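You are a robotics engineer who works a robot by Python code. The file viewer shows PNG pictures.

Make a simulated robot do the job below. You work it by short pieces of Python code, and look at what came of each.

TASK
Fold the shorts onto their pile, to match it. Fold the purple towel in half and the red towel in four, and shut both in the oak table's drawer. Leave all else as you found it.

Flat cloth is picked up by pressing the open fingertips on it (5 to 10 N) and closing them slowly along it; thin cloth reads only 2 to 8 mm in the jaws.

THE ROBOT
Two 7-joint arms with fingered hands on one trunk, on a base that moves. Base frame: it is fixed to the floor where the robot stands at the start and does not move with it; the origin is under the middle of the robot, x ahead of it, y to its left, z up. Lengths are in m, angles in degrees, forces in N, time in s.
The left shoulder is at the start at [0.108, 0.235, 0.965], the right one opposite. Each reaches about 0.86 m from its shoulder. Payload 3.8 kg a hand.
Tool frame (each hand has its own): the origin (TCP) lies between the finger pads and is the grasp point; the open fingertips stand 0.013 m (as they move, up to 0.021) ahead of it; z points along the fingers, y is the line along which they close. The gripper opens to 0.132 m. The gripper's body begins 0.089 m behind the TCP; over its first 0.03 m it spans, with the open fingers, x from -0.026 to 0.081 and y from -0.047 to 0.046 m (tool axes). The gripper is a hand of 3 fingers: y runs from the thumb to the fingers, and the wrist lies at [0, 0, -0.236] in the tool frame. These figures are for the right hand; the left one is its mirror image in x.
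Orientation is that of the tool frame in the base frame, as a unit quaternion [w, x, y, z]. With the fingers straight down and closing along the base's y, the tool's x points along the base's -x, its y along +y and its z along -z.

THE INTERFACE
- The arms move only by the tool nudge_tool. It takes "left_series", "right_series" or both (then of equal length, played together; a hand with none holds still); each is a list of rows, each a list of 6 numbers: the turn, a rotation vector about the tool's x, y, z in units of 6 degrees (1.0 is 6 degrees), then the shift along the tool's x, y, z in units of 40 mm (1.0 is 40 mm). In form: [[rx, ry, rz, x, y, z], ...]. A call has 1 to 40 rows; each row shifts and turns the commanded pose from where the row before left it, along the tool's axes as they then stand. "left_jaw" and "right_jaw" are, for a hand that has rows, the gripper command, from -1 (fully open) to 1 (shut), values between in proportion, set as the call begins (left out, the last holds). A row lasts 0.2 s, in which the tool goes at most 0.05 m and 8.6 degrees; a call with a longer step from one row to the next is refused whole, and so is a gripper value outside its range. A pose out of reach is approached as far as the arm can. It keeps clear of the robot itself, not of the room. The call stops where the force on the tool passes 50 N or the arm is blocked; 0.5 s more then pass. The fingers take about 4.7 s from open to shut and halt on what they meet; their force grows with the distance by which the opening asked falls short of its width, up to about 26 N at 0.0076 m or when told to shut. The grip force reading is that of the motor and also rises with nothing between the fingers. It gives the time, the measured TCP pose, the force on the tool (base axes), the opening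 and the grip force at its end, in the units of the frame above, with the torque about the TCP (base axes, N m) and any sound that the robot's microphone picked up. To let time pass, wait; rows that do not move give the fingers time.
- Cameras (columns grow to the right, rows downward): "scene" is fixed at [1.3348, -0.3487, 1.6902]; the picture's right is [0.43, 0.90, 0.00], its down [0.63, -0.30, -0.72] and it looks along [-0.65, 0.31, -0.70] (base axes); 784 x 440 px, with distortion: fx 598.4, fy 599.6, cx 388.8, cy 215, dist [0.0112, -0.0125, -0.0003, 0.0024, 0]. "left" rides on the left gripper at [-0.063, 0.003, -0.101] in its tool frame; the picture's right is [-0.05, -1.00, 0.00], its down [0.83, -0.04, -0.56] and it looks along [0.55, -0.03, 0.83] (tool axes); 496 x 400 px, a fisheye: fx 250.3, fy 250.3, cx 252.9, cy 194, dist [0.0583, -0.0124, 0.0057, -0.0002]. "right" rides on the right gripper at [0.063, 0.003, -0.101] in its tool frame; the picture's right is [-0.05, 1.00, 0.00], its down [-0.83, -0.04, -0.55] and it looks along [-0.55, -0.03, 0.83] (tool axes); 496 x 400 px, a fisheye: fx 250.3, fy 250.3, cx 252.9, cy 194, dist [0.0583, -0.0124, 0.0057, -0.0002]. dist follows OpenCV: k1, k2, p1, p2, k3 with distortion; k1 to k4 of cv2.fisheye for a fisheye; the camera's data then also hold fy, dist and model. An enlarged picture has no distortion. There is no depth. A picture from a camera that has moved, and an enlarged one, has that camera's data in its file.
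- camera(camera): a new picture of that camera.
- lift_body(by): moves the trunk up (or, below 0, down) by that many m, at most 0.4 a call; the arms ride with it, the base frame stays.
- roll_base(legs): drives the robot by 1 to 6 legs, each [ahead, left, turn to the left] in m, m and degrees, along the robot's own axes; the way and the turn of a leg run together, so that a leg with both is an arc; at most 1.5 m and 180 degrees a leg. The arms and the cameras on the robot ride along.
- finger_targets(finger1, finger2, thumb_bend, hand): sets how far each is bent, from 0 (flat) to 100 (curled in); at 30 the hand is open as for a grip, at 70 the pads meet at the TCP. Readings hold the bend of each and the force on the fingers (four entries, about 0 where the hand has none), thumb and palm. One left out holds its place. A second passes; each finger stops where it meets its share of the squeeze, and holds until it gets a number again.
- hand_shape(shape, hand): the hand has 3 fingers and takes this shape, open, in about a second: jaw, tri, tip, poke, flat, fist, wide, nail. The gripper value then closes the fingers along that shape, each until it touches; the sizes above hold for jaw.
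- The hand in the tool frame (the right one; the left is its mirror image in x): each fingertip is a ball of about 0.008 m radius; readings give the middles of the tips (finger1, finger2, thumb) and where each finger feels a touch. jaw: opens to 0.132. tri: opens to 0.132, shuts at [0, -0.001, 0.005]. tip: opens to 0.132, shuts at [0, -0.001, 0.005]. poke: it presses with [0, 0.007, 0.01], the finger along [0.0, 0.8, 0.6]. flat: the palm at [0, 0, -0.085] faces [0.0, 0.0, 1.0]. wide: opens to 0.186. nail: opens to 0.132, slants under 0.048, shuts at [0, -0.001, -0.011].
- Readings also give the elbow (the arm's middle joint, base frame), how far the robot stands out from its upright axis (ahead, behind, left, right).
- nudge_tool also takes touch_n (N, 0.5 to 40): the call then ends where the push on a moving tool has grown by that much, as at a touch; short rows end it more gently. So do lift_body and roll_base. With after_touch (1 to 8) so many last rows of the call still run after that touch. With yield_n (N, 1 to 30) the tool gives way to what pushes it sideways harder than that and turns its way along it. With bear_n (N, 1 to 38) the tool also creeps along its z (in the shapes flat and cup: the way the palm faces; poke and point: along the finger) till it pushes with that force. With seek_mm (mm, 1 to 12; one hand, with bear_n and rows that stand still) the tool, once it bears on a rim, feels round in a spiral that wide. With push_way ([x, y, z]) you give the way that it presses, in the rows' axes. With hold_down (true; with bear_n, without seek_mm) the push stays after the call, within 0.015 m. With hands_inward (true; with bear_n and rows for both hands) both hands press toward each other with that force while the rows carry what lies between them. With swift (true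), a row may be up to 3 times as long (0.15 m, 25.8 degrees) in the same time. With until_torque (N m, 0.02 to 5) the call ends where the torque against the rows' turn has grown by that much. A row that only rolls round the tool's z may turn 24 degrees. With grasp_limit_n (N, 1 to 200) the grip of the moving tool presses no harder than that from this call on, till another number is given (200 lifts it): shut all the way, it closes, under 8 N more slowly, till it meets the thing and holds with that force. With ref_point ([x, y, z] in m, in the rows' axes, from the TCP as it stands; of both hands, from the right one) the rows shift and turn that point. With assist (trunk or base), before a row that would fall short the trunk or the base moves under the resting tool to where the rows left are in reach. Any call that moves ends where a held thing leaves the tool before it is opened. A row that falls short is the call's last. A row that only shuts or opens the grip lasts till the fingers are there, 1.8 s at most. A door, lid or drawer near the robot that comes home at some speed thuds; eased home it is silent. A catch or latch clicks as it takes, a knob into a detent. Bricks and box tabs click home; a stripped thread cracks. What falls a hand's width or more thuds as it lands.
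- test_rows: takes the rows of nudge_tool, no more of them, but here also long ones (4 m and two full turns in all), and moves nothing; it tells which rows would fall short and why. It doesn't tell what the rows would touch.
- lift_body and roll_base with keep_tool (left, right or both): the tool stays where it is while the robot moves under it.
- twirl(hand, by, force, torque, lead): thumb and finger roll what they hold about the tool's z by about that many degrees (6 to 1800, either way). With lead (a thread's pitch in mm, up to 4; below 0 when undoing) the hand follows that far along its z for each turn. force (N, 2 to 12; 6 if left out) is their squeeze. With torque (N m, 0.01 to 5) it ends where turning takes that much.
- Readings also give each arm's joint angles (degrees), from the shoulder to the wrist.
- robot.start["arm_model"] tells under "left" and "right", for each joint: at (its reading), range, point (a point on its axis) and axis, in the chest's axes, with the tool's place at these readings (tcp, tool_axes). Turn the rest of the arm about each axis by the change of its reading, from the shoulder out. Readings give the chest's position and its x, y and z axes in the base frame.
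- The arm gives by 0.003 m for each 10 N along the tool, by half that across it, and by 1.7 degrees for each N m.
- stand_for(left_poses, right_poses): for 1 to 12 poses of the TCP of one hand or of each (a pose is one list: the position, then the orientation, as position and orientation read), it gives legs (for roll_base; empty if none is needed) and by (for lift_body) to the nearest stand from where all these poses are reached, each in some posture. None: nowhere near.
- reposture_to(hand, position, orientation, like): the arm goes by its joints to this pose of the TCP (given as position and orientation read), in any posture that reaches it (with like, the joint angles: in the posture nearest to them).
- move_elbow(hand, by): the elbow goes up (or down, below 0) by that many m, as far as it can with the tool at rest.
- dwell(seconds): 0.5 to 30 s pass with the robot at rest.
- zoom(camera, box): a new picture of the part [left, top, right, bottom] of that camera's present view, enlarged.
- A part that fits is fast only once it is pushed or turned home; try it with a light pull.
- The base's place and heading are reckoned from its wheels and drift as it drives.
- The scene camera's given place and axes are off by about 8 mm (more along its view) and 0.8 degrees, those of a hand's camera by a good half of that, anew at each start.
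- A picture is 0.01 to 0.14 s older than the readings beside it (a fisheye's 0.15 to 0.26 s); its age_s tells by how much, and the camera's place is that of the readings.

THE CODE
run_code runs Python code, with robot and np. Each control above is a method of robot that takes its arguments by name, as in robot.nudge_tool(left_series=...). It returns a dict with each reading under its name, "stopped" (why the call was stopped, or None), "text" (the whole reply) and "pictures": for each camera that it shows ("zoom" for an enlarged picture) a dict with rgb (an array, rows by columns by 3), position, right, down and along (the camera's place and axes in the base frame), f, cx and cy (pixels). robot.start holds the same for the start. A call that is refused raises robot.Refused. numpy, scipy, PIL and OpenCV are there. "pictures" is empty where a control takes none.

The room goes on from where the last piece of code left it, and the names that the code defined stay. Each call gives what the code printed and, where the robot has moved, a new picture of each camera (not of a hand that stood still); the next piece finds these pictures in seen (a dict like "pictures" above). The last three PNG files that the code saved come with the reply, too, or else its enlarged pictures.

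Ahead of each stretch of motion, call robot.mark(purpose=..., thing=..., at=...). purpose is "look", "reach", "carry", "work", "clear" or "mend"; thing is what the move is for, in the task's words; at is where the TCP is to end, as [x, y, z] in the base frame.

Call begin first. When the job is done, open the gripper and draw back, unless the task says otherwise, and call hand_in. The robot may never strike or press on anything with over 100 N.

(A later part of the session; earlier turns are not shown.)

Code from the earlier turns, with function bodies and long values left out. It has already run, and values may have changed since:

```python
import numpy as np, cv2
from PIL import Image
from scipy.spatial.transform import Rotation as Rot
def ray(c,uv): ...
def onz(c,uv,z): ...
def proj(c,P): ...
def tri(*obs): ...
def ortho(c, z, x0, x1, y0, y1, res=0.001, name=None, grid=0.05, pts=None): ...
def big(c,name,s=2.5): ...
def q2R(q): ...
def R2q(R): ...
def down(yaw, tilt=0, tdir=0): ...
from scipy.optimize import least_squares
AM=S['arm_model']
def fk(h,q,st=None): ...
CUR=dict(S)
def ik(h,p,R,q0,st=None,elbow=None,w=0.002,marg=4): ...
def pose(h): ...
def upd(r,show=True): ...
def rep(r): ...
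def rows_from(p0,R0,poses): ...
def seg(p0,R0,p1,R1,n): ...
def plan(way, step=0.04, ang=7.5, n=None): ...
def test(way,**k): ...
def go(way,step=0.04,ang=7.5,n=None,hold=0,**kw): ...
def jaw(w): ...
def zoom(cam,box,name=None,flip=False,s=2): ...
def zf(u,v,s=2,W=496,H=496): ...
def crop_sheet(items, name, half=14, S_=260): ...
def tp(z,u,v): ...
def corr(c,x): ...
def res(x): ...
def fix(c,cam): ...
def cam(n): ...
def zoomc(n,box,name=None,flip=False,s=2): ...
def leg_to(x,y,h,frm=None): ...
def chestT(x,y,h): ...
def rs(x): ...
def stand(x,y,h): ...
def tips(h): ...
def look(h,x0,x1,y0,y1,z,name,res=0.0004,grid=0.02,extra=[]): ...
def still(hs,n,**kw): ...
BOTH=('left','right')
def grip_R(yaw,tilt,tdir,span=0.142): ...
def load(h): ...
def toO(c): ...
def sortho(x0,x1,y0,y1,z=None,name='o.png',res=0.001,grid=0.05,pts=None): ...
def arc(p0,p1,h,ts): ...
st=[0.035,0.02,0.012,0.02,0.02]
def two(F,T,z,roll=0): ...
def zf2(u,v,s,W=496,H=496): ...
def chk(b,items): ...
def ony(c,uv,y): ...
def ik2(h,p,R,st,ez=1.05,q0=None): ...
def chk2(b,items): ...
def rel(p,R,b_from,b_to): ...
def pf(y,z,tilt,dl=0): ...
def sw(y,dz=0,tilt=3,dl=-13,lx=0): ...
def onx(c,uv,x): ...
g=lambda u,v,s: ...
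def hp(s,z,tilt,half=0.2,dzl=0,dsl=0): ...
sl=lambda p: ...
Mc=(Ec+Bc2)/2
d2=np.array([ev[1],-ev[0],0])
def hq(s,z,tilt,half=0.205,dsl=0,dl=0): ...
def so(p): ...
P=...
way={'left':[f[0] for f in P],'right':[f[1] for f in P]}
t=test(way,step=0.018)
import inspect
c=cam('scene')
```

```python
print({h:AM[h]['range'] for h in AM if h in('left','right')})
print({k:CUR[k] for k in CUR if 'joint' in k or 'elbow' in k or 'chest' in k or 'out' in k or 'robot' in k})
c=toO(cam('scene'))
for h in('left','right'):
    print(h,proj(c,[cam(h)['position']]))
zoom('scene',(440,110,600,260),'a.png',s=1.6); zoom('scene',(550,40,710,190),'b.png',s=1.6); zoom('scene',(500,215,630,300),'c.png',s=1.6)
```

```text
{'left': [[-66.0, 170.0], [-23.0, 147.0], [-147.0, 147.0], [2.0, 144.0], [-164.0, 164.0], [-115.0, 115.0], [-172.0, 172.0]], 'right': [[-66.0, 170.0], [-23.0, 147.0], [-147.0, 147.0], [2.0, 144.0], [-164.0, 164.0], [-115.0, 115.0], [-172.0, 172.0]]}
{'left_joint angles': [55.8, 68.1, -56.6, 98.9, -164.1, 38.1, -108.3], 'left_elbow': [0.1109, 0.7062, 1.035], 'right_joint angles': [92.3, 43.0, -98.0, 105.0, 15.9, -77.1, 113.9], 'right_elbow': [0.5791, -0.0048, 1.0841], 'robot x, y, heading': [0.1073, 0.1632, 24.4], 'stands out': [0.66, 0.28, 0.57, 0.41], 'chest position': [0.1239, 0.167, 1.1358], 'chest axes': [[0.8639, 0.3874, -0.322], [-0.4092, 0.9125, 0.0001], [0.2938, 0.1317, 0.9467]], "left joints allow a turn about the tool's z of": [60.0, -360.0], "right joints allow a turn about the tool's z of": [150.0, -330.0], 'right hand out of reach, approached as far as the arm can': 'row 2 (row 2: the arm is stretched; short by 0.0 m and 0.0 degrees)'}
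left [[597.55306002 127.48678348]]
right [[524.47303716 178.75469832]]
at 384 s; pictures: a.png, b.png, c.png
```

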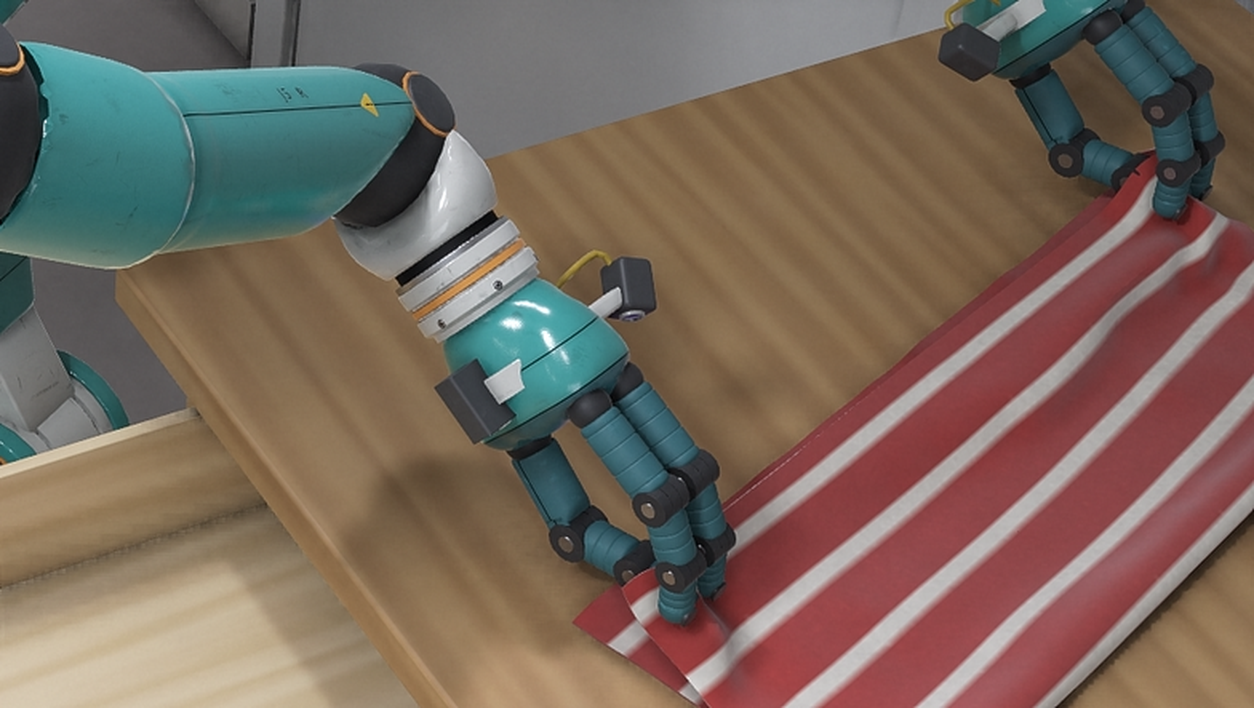

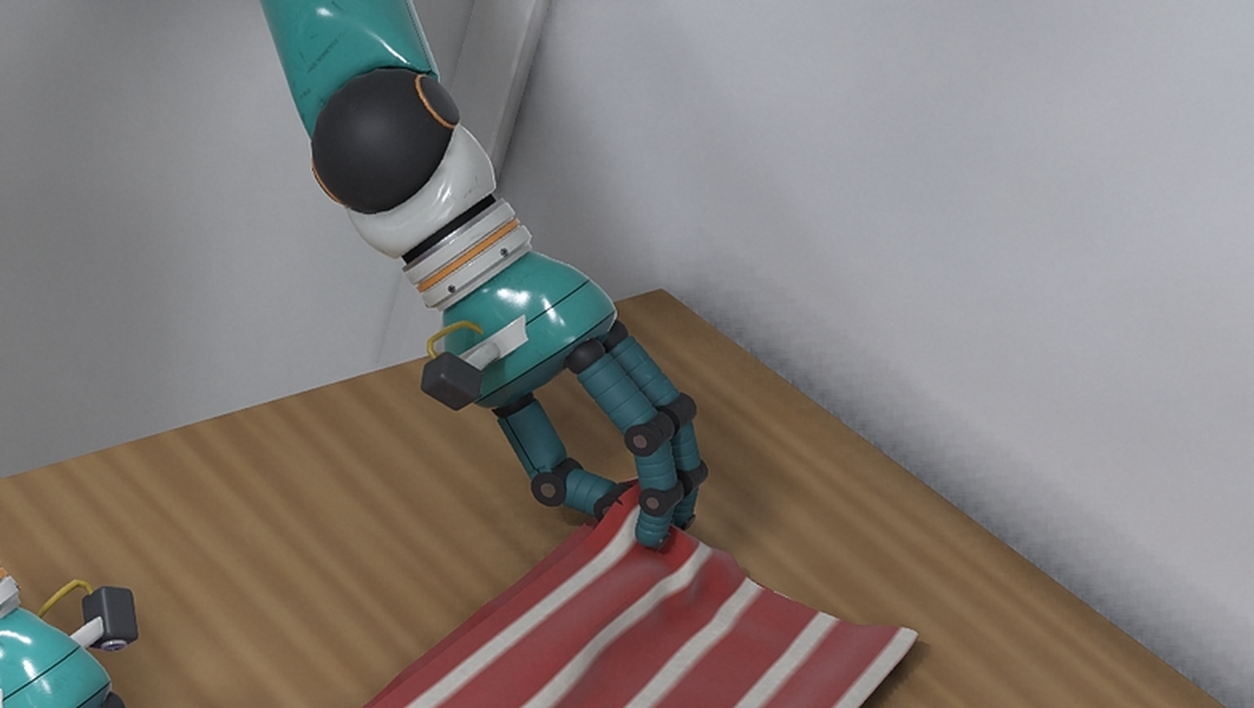

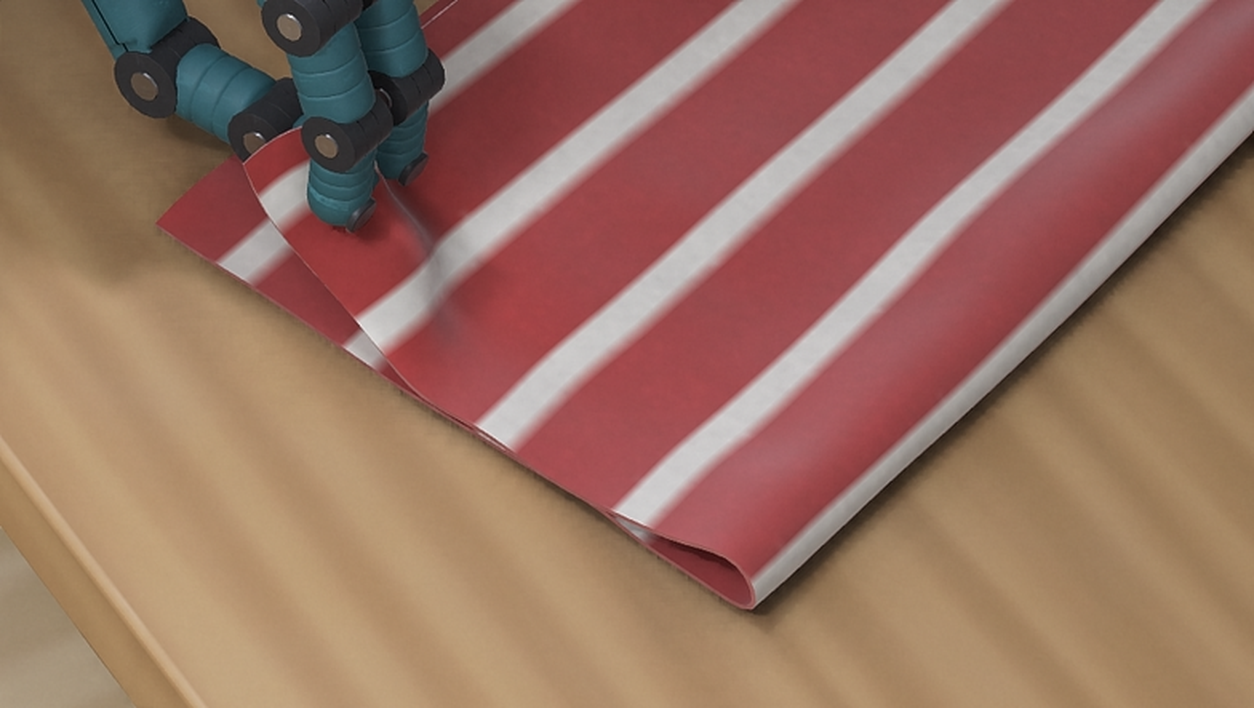

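```python
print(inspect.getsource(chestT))
c=toO(cam('scene'))
for nm,(u,v),z in [('blue leg front right',(565,407),0),('blue leg rear',(507,286),0),('skirt corner',(828,190),0),('skirt/door',(885,245),0),('blue leg fl',(250,497),0),('base wheel?',(815,385),0.2),('table corner',(825,340),0.771),('table far corner',(1272,204),0.771)]:
    print(nm,onz(c,[g(u,v,2)],z).round(3))
zoom('scene',(250,60,470,260),'a.png',s=1.6)
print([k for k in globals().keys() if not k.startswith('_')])
```

```text
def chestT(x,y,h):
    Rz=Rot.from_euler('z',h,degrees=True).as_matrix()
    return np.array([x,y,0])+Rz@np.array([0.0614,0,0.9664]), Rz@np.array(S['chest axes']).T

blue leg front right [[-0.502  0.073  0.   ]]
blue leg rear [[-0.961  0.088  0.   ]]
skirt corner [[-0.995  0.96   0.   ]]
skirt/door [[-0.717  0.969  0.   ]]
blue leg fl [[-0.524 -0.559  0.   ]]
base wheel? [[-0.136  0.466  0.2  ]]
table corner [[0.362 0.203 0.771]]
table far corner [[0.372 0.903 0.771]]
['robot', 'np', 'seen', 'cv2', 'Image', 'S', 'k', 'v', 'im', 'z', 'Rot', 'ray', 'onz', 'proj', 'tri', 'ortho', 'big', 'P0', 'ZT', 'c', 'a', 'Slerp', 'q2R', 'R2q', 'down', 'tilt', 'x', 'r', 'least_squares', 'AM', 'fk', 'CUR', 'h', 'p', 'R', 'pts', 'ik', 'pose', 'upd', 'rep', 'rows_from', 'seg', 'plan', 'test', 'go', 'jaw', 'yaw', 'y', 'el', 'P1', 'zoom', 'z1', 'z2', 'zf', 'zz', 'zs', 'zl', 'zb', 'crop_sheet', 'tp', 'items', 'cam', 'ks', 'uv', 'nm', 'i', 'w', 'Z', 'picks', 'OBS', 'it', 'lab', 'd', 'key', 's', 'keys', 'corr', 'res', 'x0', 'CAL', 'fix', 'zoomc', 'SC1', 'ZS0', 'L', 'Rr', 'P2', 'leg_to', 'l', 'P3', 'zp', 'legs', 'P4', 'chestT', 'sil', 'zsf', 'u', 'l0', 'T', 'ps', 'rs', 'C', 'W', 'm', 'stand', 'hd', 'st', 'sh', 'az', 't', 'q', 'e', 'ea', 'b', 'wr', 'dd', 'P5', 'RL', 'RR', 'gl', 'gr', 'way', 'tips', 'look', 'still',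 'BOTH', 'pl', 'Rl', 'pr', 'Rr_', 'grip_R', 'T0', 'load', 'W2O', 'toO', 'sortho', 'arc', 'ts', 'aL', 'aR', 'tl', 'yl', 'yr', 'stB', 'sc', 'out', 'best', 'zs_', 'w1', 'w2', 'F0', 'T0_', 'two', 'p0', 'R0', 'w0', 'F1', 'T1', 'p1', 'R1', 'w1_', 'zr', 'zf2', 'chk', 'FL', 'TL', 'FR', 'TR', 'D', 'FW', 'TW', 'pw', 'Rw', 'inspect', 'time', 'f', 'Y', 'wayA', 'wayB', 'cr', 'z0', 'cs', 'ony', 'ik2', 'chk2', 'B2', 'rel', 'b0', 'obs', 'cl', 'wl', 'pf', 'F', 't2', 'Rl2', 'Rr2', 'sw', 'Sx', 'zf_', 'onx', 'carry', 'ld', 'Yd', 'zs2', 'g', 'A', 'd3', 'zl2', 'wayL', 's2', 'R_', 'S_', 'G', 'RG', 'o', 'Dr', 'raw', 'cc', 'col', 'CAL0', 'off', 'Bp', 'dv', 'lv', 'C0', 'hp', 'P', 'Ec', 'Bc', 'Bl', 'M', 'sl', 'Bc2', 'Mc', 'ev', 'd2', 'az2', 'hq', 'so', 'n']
at 384 s; pictures: a.png
```

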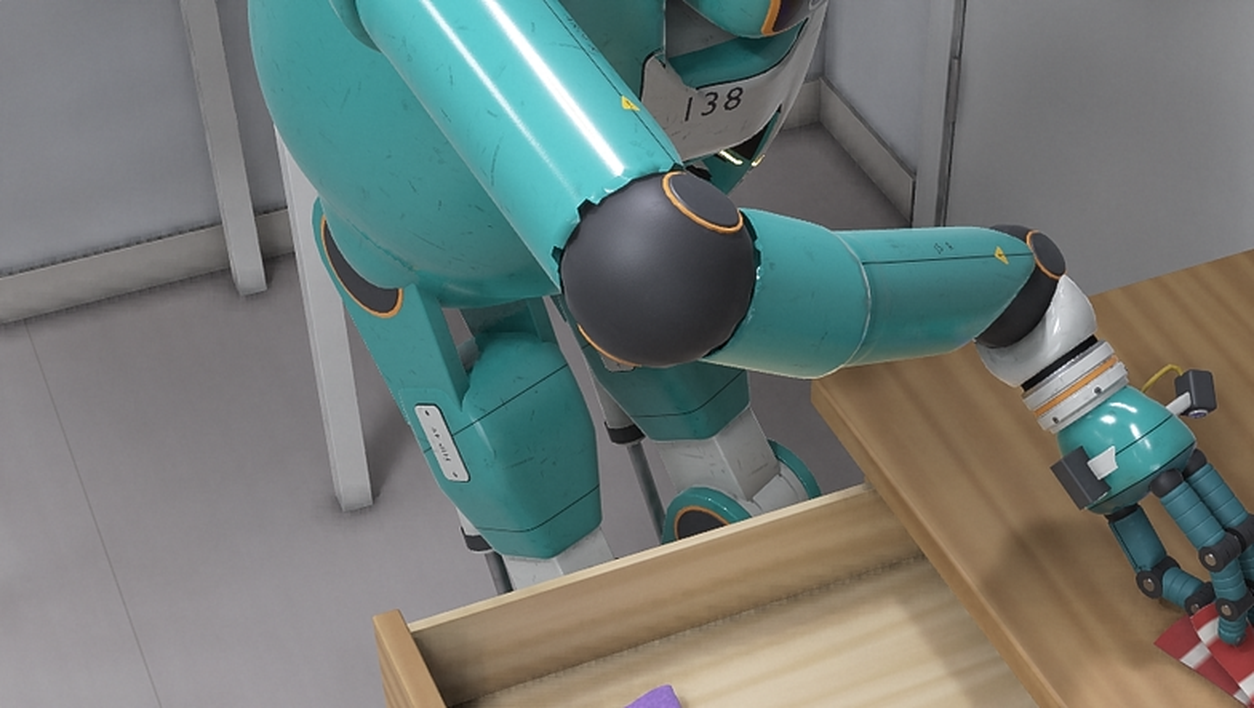

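```python
def vt(items,B):
    # poses as seen from a hypothetical stand B, moved into the present stand
    x0,y0,h0=CUR['robot x, y, heading']; Rz=Rot.from_euler('z',h0-B[2],degrees=True)
    return [(Rz.apply(np.array(p)-[B[0],B[1],0])+[x0,y0,0],Rz*R) for p,R in items]
def pair(c,yaw,sep=0.118,phl=5,phr=5,lean=0):
    # c: middle of the two TCPs; fingers toward azimuth yaw; left hand at azimuth yaw-90
    a=np.radians(yaw-90); u=np.array([np.cos(a),np.sin(a),0]); c=np.array(c,float)
    b=np.radians(yaw+180); dd=np.array([np.cos(b),np.sin(b),0]); Ln=Rot.from_rotvec(np.cross([0,0,-1.],dd)*np.radians(lean))
    return ((c+u*sep/2,Ln*down(yaw,phl,yaw+90)),(c-u*sep/2,Ln*down(yaw,phr,yaw-90)))
Cp=Mc+0.084*d2
print(Mc,Cp)
B3=(0.075,0.36,0)
for B in [(0.075,0.36,0),(0.075,0.36,-8),(0.075,0.42,-12)]:
    L_,R_=pair([Cp[0],Cp[1],0.785],108.5)
    st=stand(*B); print(B)
    for h,(p,R) in (('left',L_),('right',R_)):
        q0=np.array(CUR[h+'_joint angles'])
        print('  ',h,ik2(h,p,R,st,ez=1.0,q0=q0))
st=stand(0.075,0.02,0)
for c_,ln in [([0.74,0,1.0],10),([0.74,0,0.88],15),([0.54,0,0.70],30)]:
    L_,R_=pair(c_,180,lean=ln)
    for h,(p,R) in (('left',L_),('right',R_)):
        q0=np.array(CUR[h+'_joint angles']); q0[6]+=0
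        print('  ',h,p.round(3),ik2(h,p,R,st,ez=1.0,q0=q0))
```

```text
[0.59907953 0.49624255 0.        ] [0.67872359 0.5229413  0.        ]
(0.075, 0.36, 0)
Traceback (most recent call last):
  File "code159", line 18, in <module>
    print('  ',h,ik2(h,p,R,st,ez=1.0,q0=q0))
                 ~~~^^^^^^^^^^^^^^^^^^^^^^^
  File "code89", line 8, in ik2
    s=least_squares(f,q0,bounds=(rg[:,0]+3,rg[:,1]-3))
ValueError: Initial guess is outside of provided bounds
at 384 s; pictures: none, as the robot has not moved
```

```python
def ik3(h,p,R,st,q0,ez=None,wq=0.02):
    rg=np.array(AM[h]['range']); q0=np.clip(np.array(q0,float),rg[:,0]+3.1,rg[:,1]-3.1)
    def f(q):
        a,b,pts=fk(h,q,st)
        return np.concatenate([(a-p)*10,(b*R.inv()).as_rotvec()*2,np.radians(q-q0)*wq*0.1,[0 if ez is None else (pts[3][2]-ez)*0.1]])
    s=least_squares(f,q0,bounds=(rg[:,0]+3,rg[:,1]-3)); a,b,pts=fk(h,s.x,st)
    return s.x,round(float(np.linalg.norm(a-p)),3),round(float(np.degrees((b*R.inv()).magnitude())),1),pts[3].round(2)
def allsol(h,p,R,st,ez=1.0):
    rg=np.array(AM[h]['range']); out=[]
    rng=np.random.default_rng(0)
    for i in range(14):
        q,e,ea,el=ik3(h,p,R,st,rng.uniform(rg[:,0]*0.8,rg[:,1]*0.8),ez,wq=0.002)
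        if e<0.004 and ea<1 and not any(np.abs(q-o[0]).max()<15 for o in out): out.append((q,el))
    return [(q.round().astype(int).tolist(),el.tolist()) for q,el in out]
st=stand(0.075,0.36,0)
L_,R_=pair([Cp[0],Cp[1],0.785],108.5)
for h,(p,R) in (('left',L_),('right',R_)): print(h,p.round(3),*allsol(h,p,R,st),sep='\n   ')
st=stand(0.075,0.02,0)
for c_,ln in [([0.74,0,0.88],15),([0.54,0,0.70],30)]:
    L_,R_=pair(c_,180,lean=ln)
    for h,(p,R) in (('left',L_),('right',R_)): print(h,p.round(3),*allsol(h,p,R,st),sep='\n   ')
```

```text
left
   [0.735 0.542 0.785]
   ([123, 50, -76, 57, -82, 97, -37], [0.49, 0.69, 1.0])
   ([136, -3, 105, 57, 87, 99, -97], [0.47, 0.45, 1.0])
right
   [0.623 0.504 0.785]
   ([131, 17, -74, 62, -91, 91, 145], [0.49, 0.22, 1.0])
   ([131, 17, -74, 62, 89, -91, -35], [0.49, 0.22, 1.0])
left
   [0.74  0.059 0.88 ]
   ([124, 40, -54, 70, -104, 99, 54], [0.5, 0.3, 1.0])
   ([124, 40, -54, 70, 76, -99, -126], [0.5, 0.3, 1.0])
   ([131, -20, 70, 70, 117, 107, -13], [0.42, 0.03, 0.96])
right
   [ 0.74  -0.059  0.88 ]
   ([122, 46, -55, 74, -102, 99, 52], [0.5, -0.29, 1.0])
   ([122, 46, -55, 74, 78, -99, -128], [0.5, -0.29, 1.0])
   ([140, -20, 88, 74, 105, 100, -23], [0.42, 0.01, 1.0])
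left
   [0.54  0.059 0.7  ]
   ([125, 51, -96, 133, -128, 79, 116], [0.49, 0.35, 1.0])
   ([125, 51, -96, 133, 52, -79, -64], [0.49, 0.35, 1.0])
right
   [ 0.54  -0.059  0.7  ]
   ([123, 59, -96, 137, -130, 78, 113], [0.47, -0.36, 1.0])
   ([123, 59, -96, 137, 50, -78, -67], [0.47, -0.36, 1.0])
at 384 s; pictures: none, as the robot has not moved
```

```python
w1=hq(-0.04,0.811,55,dsl=0.006); w2=hq(-0.05,0.87,30,half=0.18,dsl=0.03)
way={'left':[w1[0],w2[0]],'right':[w1[1],w2[1]]}
t=test(way,step=[0.018,0.03])
if 'every row' in t['text']:
    robot.mark(purpose='clear',thing='red towel',at=w2[1][0].tolist())
    still(BOTH,4,left_jaw=jaw(0.02),right_jaw=jaw(0.02))
    r=go(way,step=[0.018,0.03])
    sortho(0.45,0.95,0.2,0.85,name='a.png',res=0.0007)
```

```text
every row is in reach
left fingertips at the last pose, as now bent (base frame): [[0.53, 0.65, 0.863], [0.524, 0.673, 0.863], [0.522, 0.66, 0.862]]
right fingertips at the last pose, as now bent (base frame): [[0.608, 0.322, 0.867], [0.617, 0.3, 0.868], [0.606, 0.309, 0.866]]
t 385.6 stopped=None base=[0.1073, 0.1632, 24.4] chest=[0.1238, 0.1671, 1.1358]
 l p=[0.5696, 0.7032, 0.8034] F=[-0.2, 0.0, 0.3] w=0.0213 g=0.1 q=[55.8, 68.1, -56.6, 98.9, -164.2, 38.1, -108.2] el=[0.1111, 0.7061, 1.034]
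 r p=[0.6949, 0.3119, 0.8081] F=[0.3, 0.7, -0.3] w=0.0205 g=0.0 q=[92.3, 43.0, -97.9, 105.0, 15.9, -77.1, 113.9] el=[0.5791, -0.0048, 1.0841]
 extra {'left_mean force': [-0.07, -0.06, 0.4], 'right_mean force': [0.25, 0.76, -0.25], "left joints allow a turn about the tool's z of": [60.0, -360.0], "right joints allow a turn about the tool's z of": [150.0, -330.0], 'stops so far': 2}
t 388.0 stopped=None base=[0.1072, 0.1632, 24.4] chest=[0.1239, 0.1675, 1.135]
 l p=[0.5229, 0.66, 0.8671] F=[0.1, 0.0, 0.2] w=0.0211 g=0.1 q=[59.6, 67.7, -38.2, 106.8, -123.8, 72.9, -137.4] el=[0.126, 0.709, 1.0511]
 r p=[0.6089, 0.3099, 0.8724] F=[0.2, 0.5, -0.4] w=0.0203 g=0.0 q=[101.2, 46.9, -84.7, 113.9, 55.2, -82.1, 100.3] el=[0.5851, -0.0049, 1.142]
 extra {"left joints allow a turn about the tool's z of": [40.0, -350.0], "right joints allow a turn about the tool's z of": [110.0, -300.0], 'stops so far': 2}
at 388 s; pictures: scene, right, left, a.png
```

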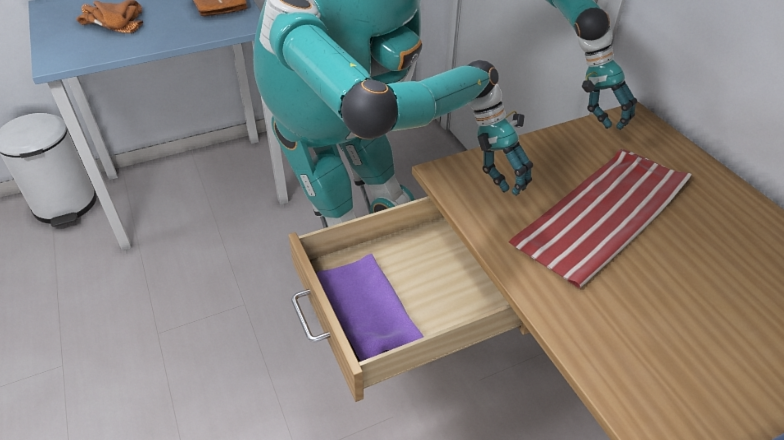

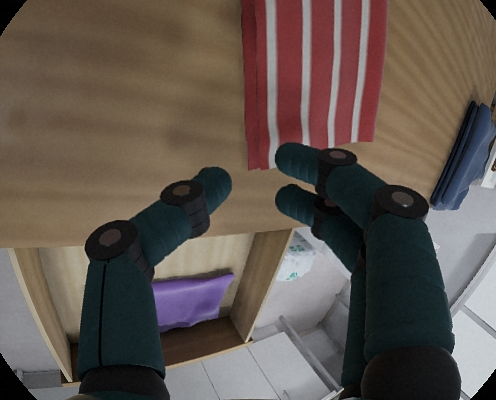

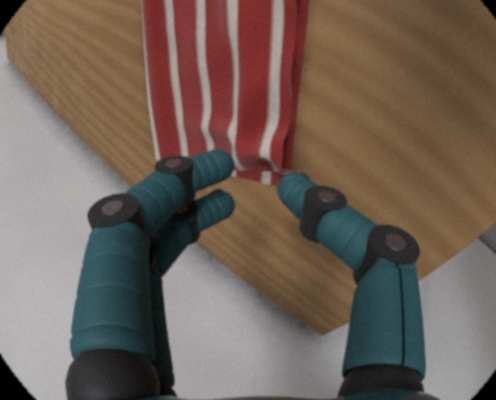

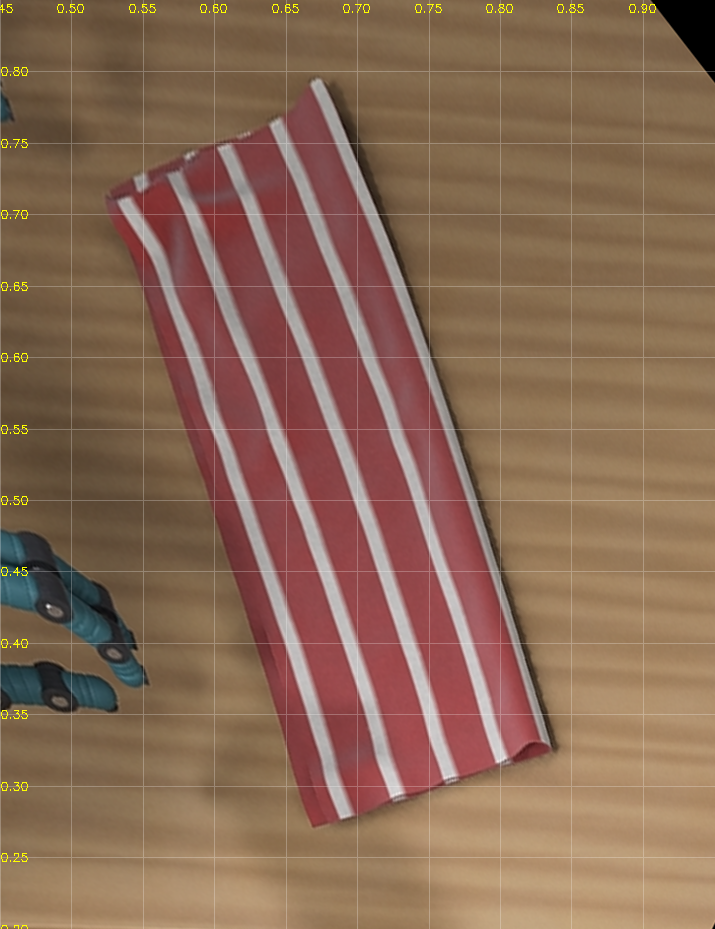

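```python
zoom('scene',(605,135,705,205),'a.png',s=1.5)
look('left',0.48,0.74,0.62,0.82,0.773,'b.png',res=0.0003)
look('right',0.62,0.88,0.23,0.45,0.773,'c.png',res=0.0003)
```

```text
at 388 s; pictures: a.png, b.png, c.png
```

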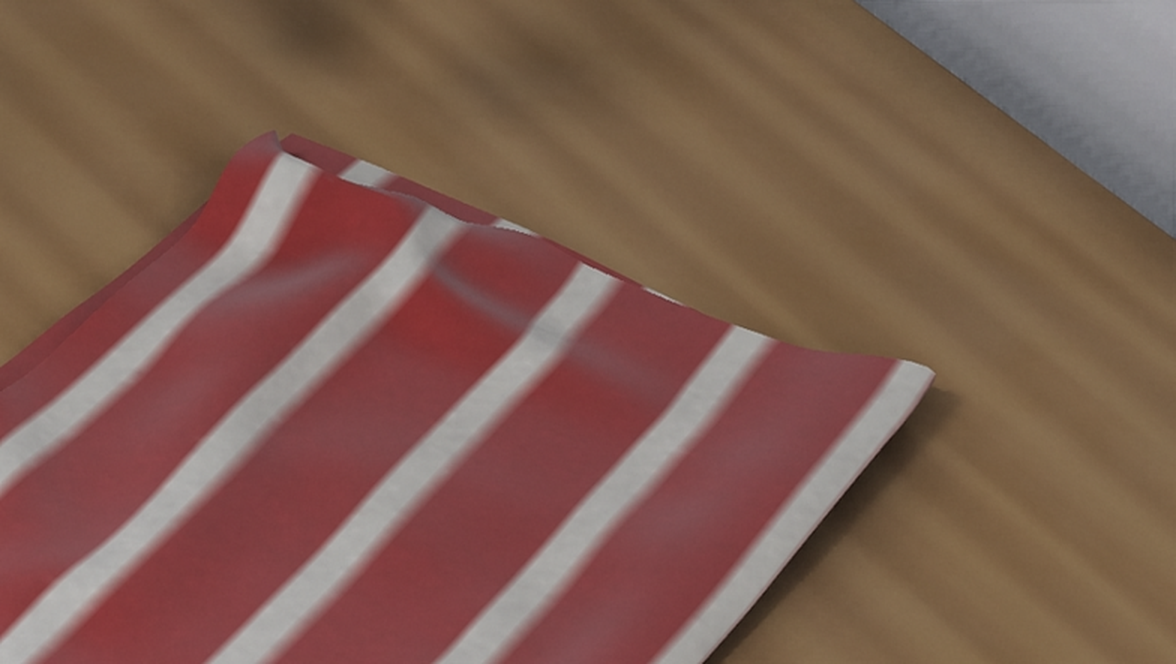

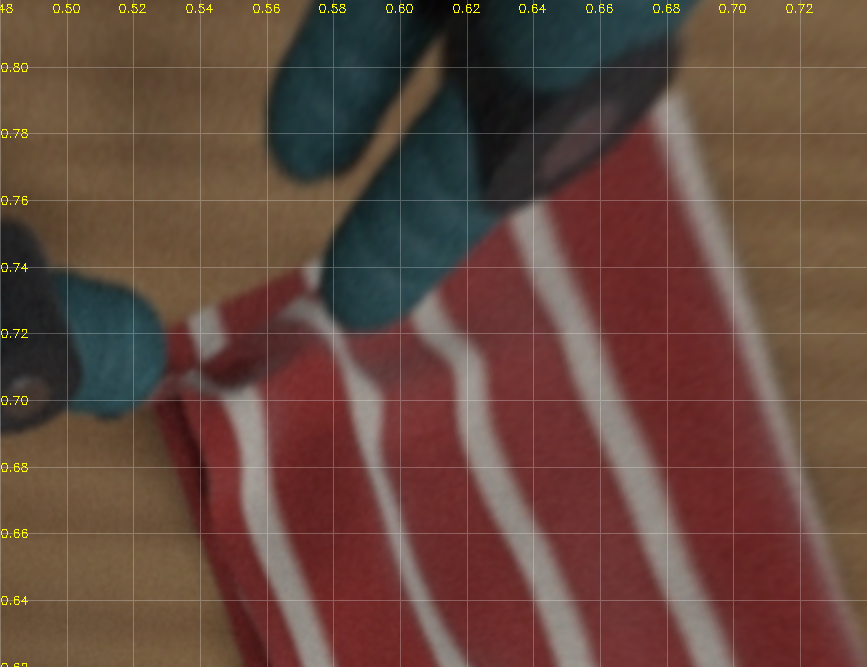

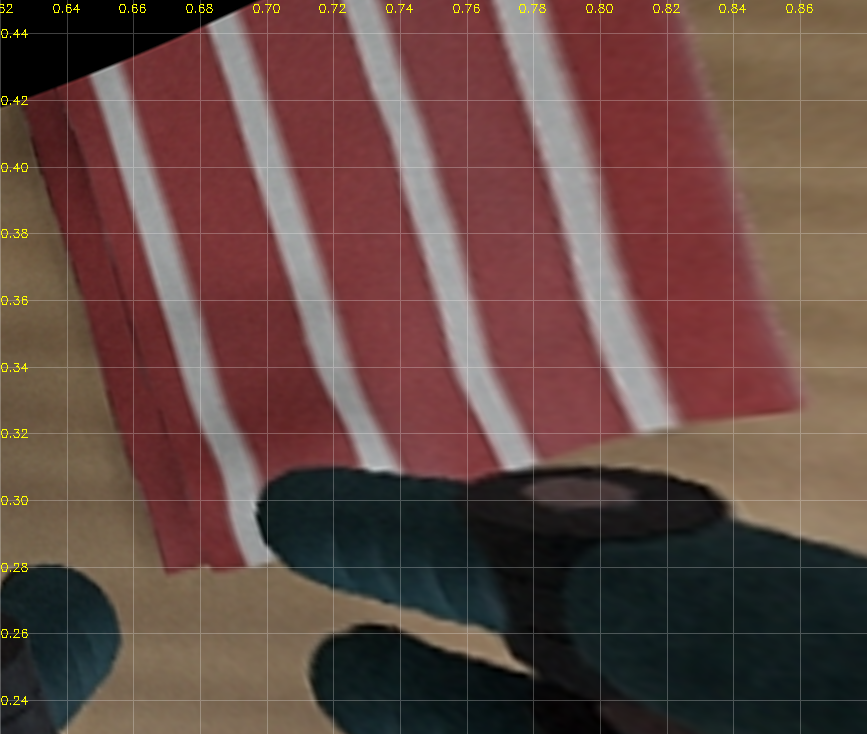

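```python
Ec2=np.array([0.598,0.495,0]); az3=18.0; d3_=np.array([np.cos(np.radians(az3)),np.sin(np.radians(az3)),0]); e3=np.array([-d3_[1],d3_[0],0])
Cp=Ec2+0.089*d3_
def W_(lst,B=None):
    L=[a[0] for a in lst]; R=[a[1] for a in lst]
    if B: L=vt(L,B); R=vt(R,B)
    return {'left':L,'right':R}
Zv=lambda z:np.array([0,0,z])
B3=(0.105,0.37,0)
for phl,phr,sep in [(5,5,0.114),(3,10,0.114),(8,8,0.114)]:
    lst=[pair(Cp-0.05*d3_+Zv(0.95),90,sep=0.22,phl=0,phr=10),pair(Cp+Zv(0.85),108,sep=sep,phl=phl,phr=phr),pair(Cp+Zv(0.785),108,sep=sep,phl=phl,phr=phr)]
    print(phl,phr); t=test(W_(lst,B3),step=0.1,ang=15)
```

```text
5 5
every row is in reach
left fingertips at the last pose, as now bent (base frame): [[0.609, 0.6, 0.779], [0.592, 0.584, 0.781], [0.626, 0.565, 0.781]]
right fingertips at the last pose, as now bent (base frame): [[0.506, 0.507, 0.779], [0.524, 0.523, 0.781], [0.54, 0.488, 0.781]]
3 10
every row is in reach
left fingertips at the last pose, as now bent (base frame): [[0.609, 0.6, 0.78], [0.592, 0.584, 0.781], [0.626, 0.565, 0.781]]
right fingertips at the last pose, as now bent (base frame): [[0.507, 0.508, 0.778], [0.524, 0.524, 0.782], [0.54, 0.488, 0.781]]
8 8
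every row is in reach
left fingertips at the last pose, as now bent (base frame): [[0.609, 0.6, 0.779], [0.591, 0.584, 0.782], [0.625, 0.565, 0.781]]
right fingertips at the last pose, as now bent (base frame): [[0.507, 0.508, 0.778], [0.524, 0.524, 0.782], [0.54, 0.488, 0.781]]
at 388 s; pictures: scene
```

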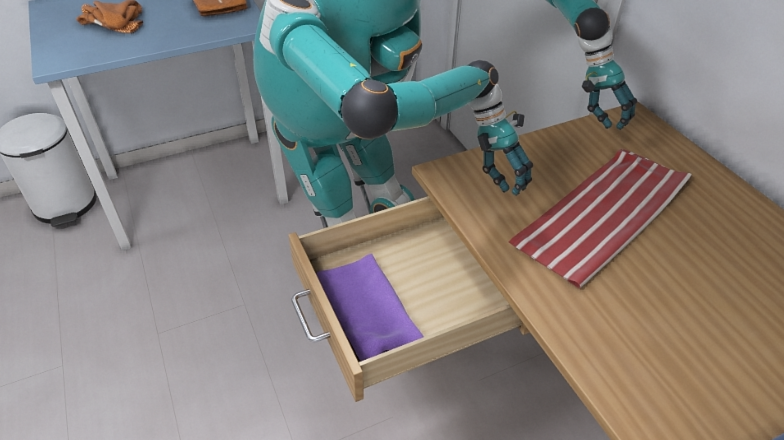

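```python
for phl,phr,sep in [(0,0,0.114),(0,0,0.10),(0,0,0.08),(0,0,0.05),(5,5,0.09),(5,5,0.07)]:
    lst=[pair(Cp-0.05*d3_+Zv(0.95),90,sep=0.22,phl=0,phr=10),pair(Cp+Zv(0.85),108,sep=sep,phl=phl,phr=phr),pair(Cp+Zv(0.785),108,sep=sep,phl=phl,phr=phr)]
    t=robot.test_rows(**plan(W_(lst,B3),step=0.1,ang=15)); print(phl,phr,sep,t['text'][:330].split('left fingertips')[0])
B4=(0.075,0.0,0)
for B3 in [(0.075,0.37,0),(0.09,0.37,0)]:
    a=W_([pair(Cp-0.05*d3_+Zv(0.95),90,sep=0.22,phl=0,phr=10),pair(Cp+Zv(0.785),108,sep=0.114),pair(Cp+Zv(1.0),108,sep=0.114)],B3)
    b=W_([pair([0.72,0,1.02],180,sep=0.114,lean=10),pair([0.74,0,0.88],180,sep=0.114,lean=15),pair([0.54,0,0.70],180,sep=0.114,lean=30)],B4)
    t=robot.test_rows(**plan({h:a[h]+b[h] for h in a},step=0.1,ang=15)); print(B3,t['text'])
```

```text
0 0 0.114 every row is in reach

0 0 0.1 every row is in reach

0 0 0.08 right hand would fall short: row 9, 10 (row 9: the arm would meet the other arm; short by 0.014 m and 2.0 degrees; another posture of the arm reaches the last pose; with assist the robot looks for a place from which the rows are in reach)

0 0 0.05 left hand would fall short: row 10 (row 10: the arm would meet the other arm; short by 0.056 m and 0.0 degrees; another posture of the arm reaches the last pose; with assist the robot looks for a place from which the rows are in reach)
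right hand would fall short: row 9, 10 (row 9: the arm would meet the other arm; short by 0.04
5 5 0.09 every row is in reach

5 5 0.07 every row is in reach

(0.075, 0.37, 0) left hand would fall short: row 9, 10, 12 (row 9: the arm is stretched; short by 0.042 m and 5.0 degrees; another posture of the arm reaches the last pose; with assist the robot looks for a place from which the rows are in reach)
left fingertips at the last pose, as now bent (base frame): [[0.492, 0.412, 0.686], [0.501, 0.39, 0.688], [0.525, 0.414, 0.707]]
right fingertips at the last pose, as now bent (base frame): [[0.547, 0.288, 0.685], [0.536, 0.309, 0.687], [0.57, 0.311, 0.705]]
(0.09, 0.37, 0) every row is in reach
left fingertips at the last pose, as now bent (base frame): [[0.492, 0.412, 0.686], [0.501, 0.39, 0.688], [0.525, 0.414, 0.707]]
right fingertips at the last pose, as now bent (base frame): [[0.547, 0.288, 0.685], [0.536, 0.309, 0.687], [0.57, 0.311, 0.705]]
at 388 s; pictures: scene
```

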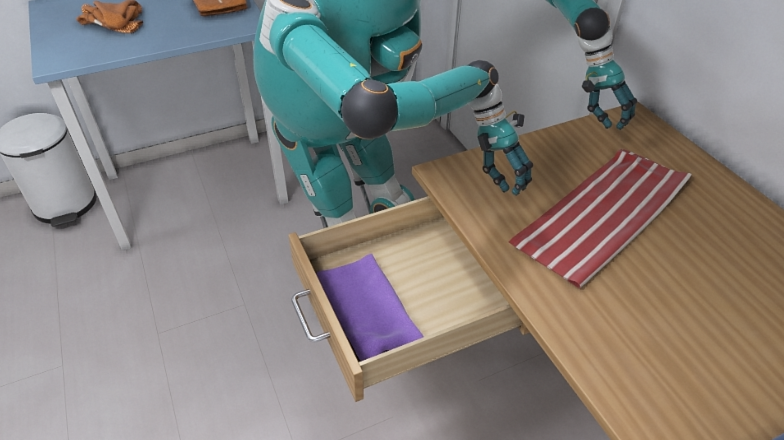

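```python
B3=(0.08,0.38,-4)
PK=dict(sep=0.114,phl=2,phr=4)
rdy=pair(Cp-0.02*d3_+Zv(0.90),108,sep=0.125,phl=2,phr=4)
a=W_([rdy,pair(Cp+Zv(0.78),108,**PK),pair(Cp+Zv(1.0),108,**PK)],B3)
t=test(a,step=0.1,ang=15)
if 'every row' in t['text']:
    robot.mark(purpose='reach',thing='red towel',at=rdy[1][0].tolist())
    r=go(W_([rdy],B3),left_jaw=jaw(0.05),right_jaw=jaw(0.05))
    print(CUR['stands out'])
```

```text
every row is in reach
left fingertips at the last pose, as now bent (base frame): [[0.604, 0.638, 0.995], [0.587, 0.62, 0.996], [0.622, 0.604, 0.996]]
right fingertips at the last pose, as now bent (base frame): [[0.509, 0.537, 0.994], [0.525, 0.554, 0.996], [0.544, 0.52, 0.996]]
t 391.9 stopped=None base=[0.1073, 0.1632, 24.4] chest=[0.1244, 0.1675, 1.1345]
 l p=[0.5992, 0.6061, 0.9004] F=[-0.2, 0.3, 0.1] w=0.0502 g=0.0 q=[88.7, 38.1, -40.1, 55.2, -114.4, 104.6, -38.8] el=[0.311, 0.608, 1.08]
 r p=[0.5118, 0.515, 0.9001] F=[0.1, 0.6, -0.4] w=0.05 g=0.2 q=[115.5, 7.2, -81.5, 51.9, 94.6, -82.4, -43.7] el=[0.4851, 0.206, 1.1592]
 extra {"left joints allow a turn about the tool's z of": [130.0, -220.0], "right joints allow a turn about the tool's z of": [220.0, -120.0], 'stops so far': 2}
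[0.72, 0.28, 0.4, 0.31]
at 392 s; pictures: scene, right, left
```

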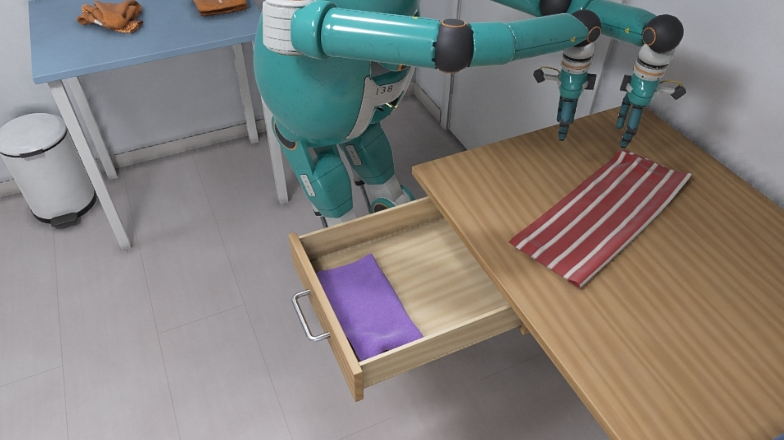

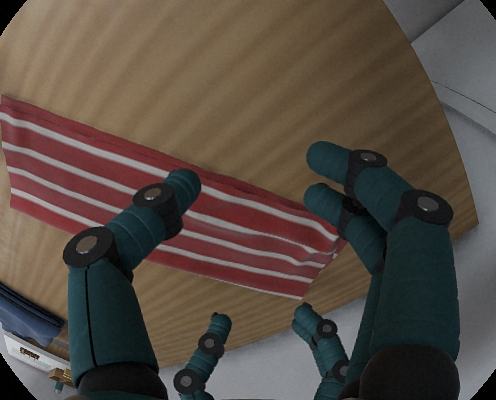

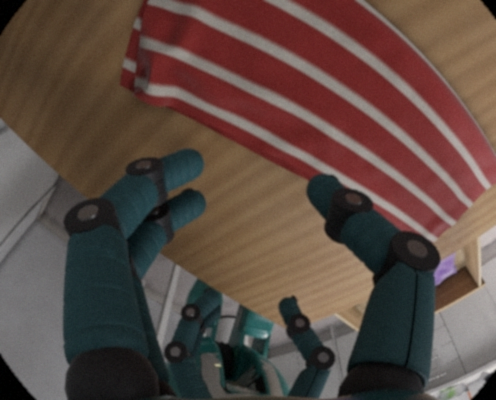

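```python
m1=(0.068,0.25,8)
legs=[leg_to(*m1),leg_to(*B3,frm=m1)]; print(legs)
r=upd(robot.roll_base(legs=legs))
```

```text
[[-0.013569388871524502, 0.09464059059926332, -16.4], [0.016559874461772855, 0.12973900813933043, -12.0]]
t 395.1 stopped=None base=[0.0765, 0.3793, -4.3] chest=[0.1007, 0.3787, 1.1343]
 l p=[0.7284, 0.5357, 0.8998] F=[-0.4, 0.2, -0.2] w=0.0502 g=0.1 q=[88.8, 38.0, -40.2, 55.1, -114.6, 104.5, -39.0] el=[0.4761, 0.675, 1.08]
 r p=[0.6074, 0.4975, 0.8998] F=[0.3, 0.6, -0.2] w=0.05 g=0.0 q=[115.5, 7.3, -81.6, 52.2, 94.5, -82.3, -43.4] el=[0.4361, 0.2392, 1.1591]
 extra {'stops so far': 2}
at 395 s; pictures: scene, right, left
```

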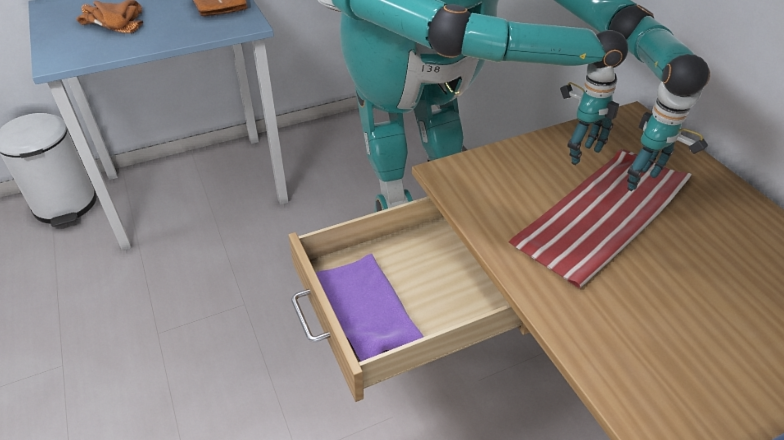

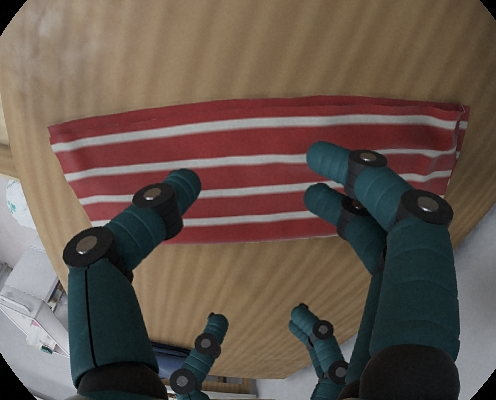

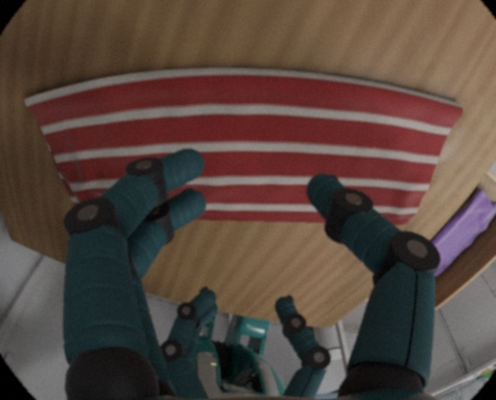

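```python
def sview(c,z,name,s0=-0.04,s1=0.22,l0=-0.28,l1=0.28,res=0.0004,O=None,dv=None):
    O=Ec2 if O is None else O; dv=d3_ if dv is None else dv; e=np.array([-dv[1],dv[0],0])
    ls=np.arange(l1,l0,-res); ss=np.arange(s1,s0,-res); Lg,Sg=np.meshgrid(ls,ss)
    P=O+Sg.reshape(-1,1)*dv+Lg.reshape(-1,1)*e+[0,0,z]; uv=proj(c,P).astype(np.float32)
    im=cv2.remap(np.ascontiguousarray(c['rgb']),uv[:,0].reshape(Lg.shape),uv[:,1].reshape(Lg.shape),cv2.INTER_CUBIC); ov=im.copy()
    for l in np.arange(np.ceil(l0/.02)*.02,l1,0.02): u=int(round((l1-l)/res)); cv2.line(ov,(u,0),(u,2000),(255,255,255),1)
    for s in np.arange(np.ceil(s0/.02)*.02,s1,0.02): v=int(round((s1-s)/res)); cv2.line(ov,(0,v),(3000,v),(255,255,255),1)
    im=cv2.addWeighted(ov,0.25,im,0.75,0)
    for l in np.arange(np.ceil(l0/.02)*.02,l1,0.02): cv2.putText(im,'%.2f'%l,(int(round((l1-l)/res))-15,12),0,0.4,(255,255,0),1)
    for s in np.arange(np.ceil(s0/.02)*.02,s1,0.02): cv2.putText(im,'%.2f'%s,(0,int(round((s1-s)/res))+4),0,0.4,(255,255,0),1)
    Image.fromarray(im).save(name)
sview(cam('left'),0.773,'a.png'); sview(cam('right'),0.775,'b.png')
```

```text
at 395 s; pictures: a.png, b.png
```

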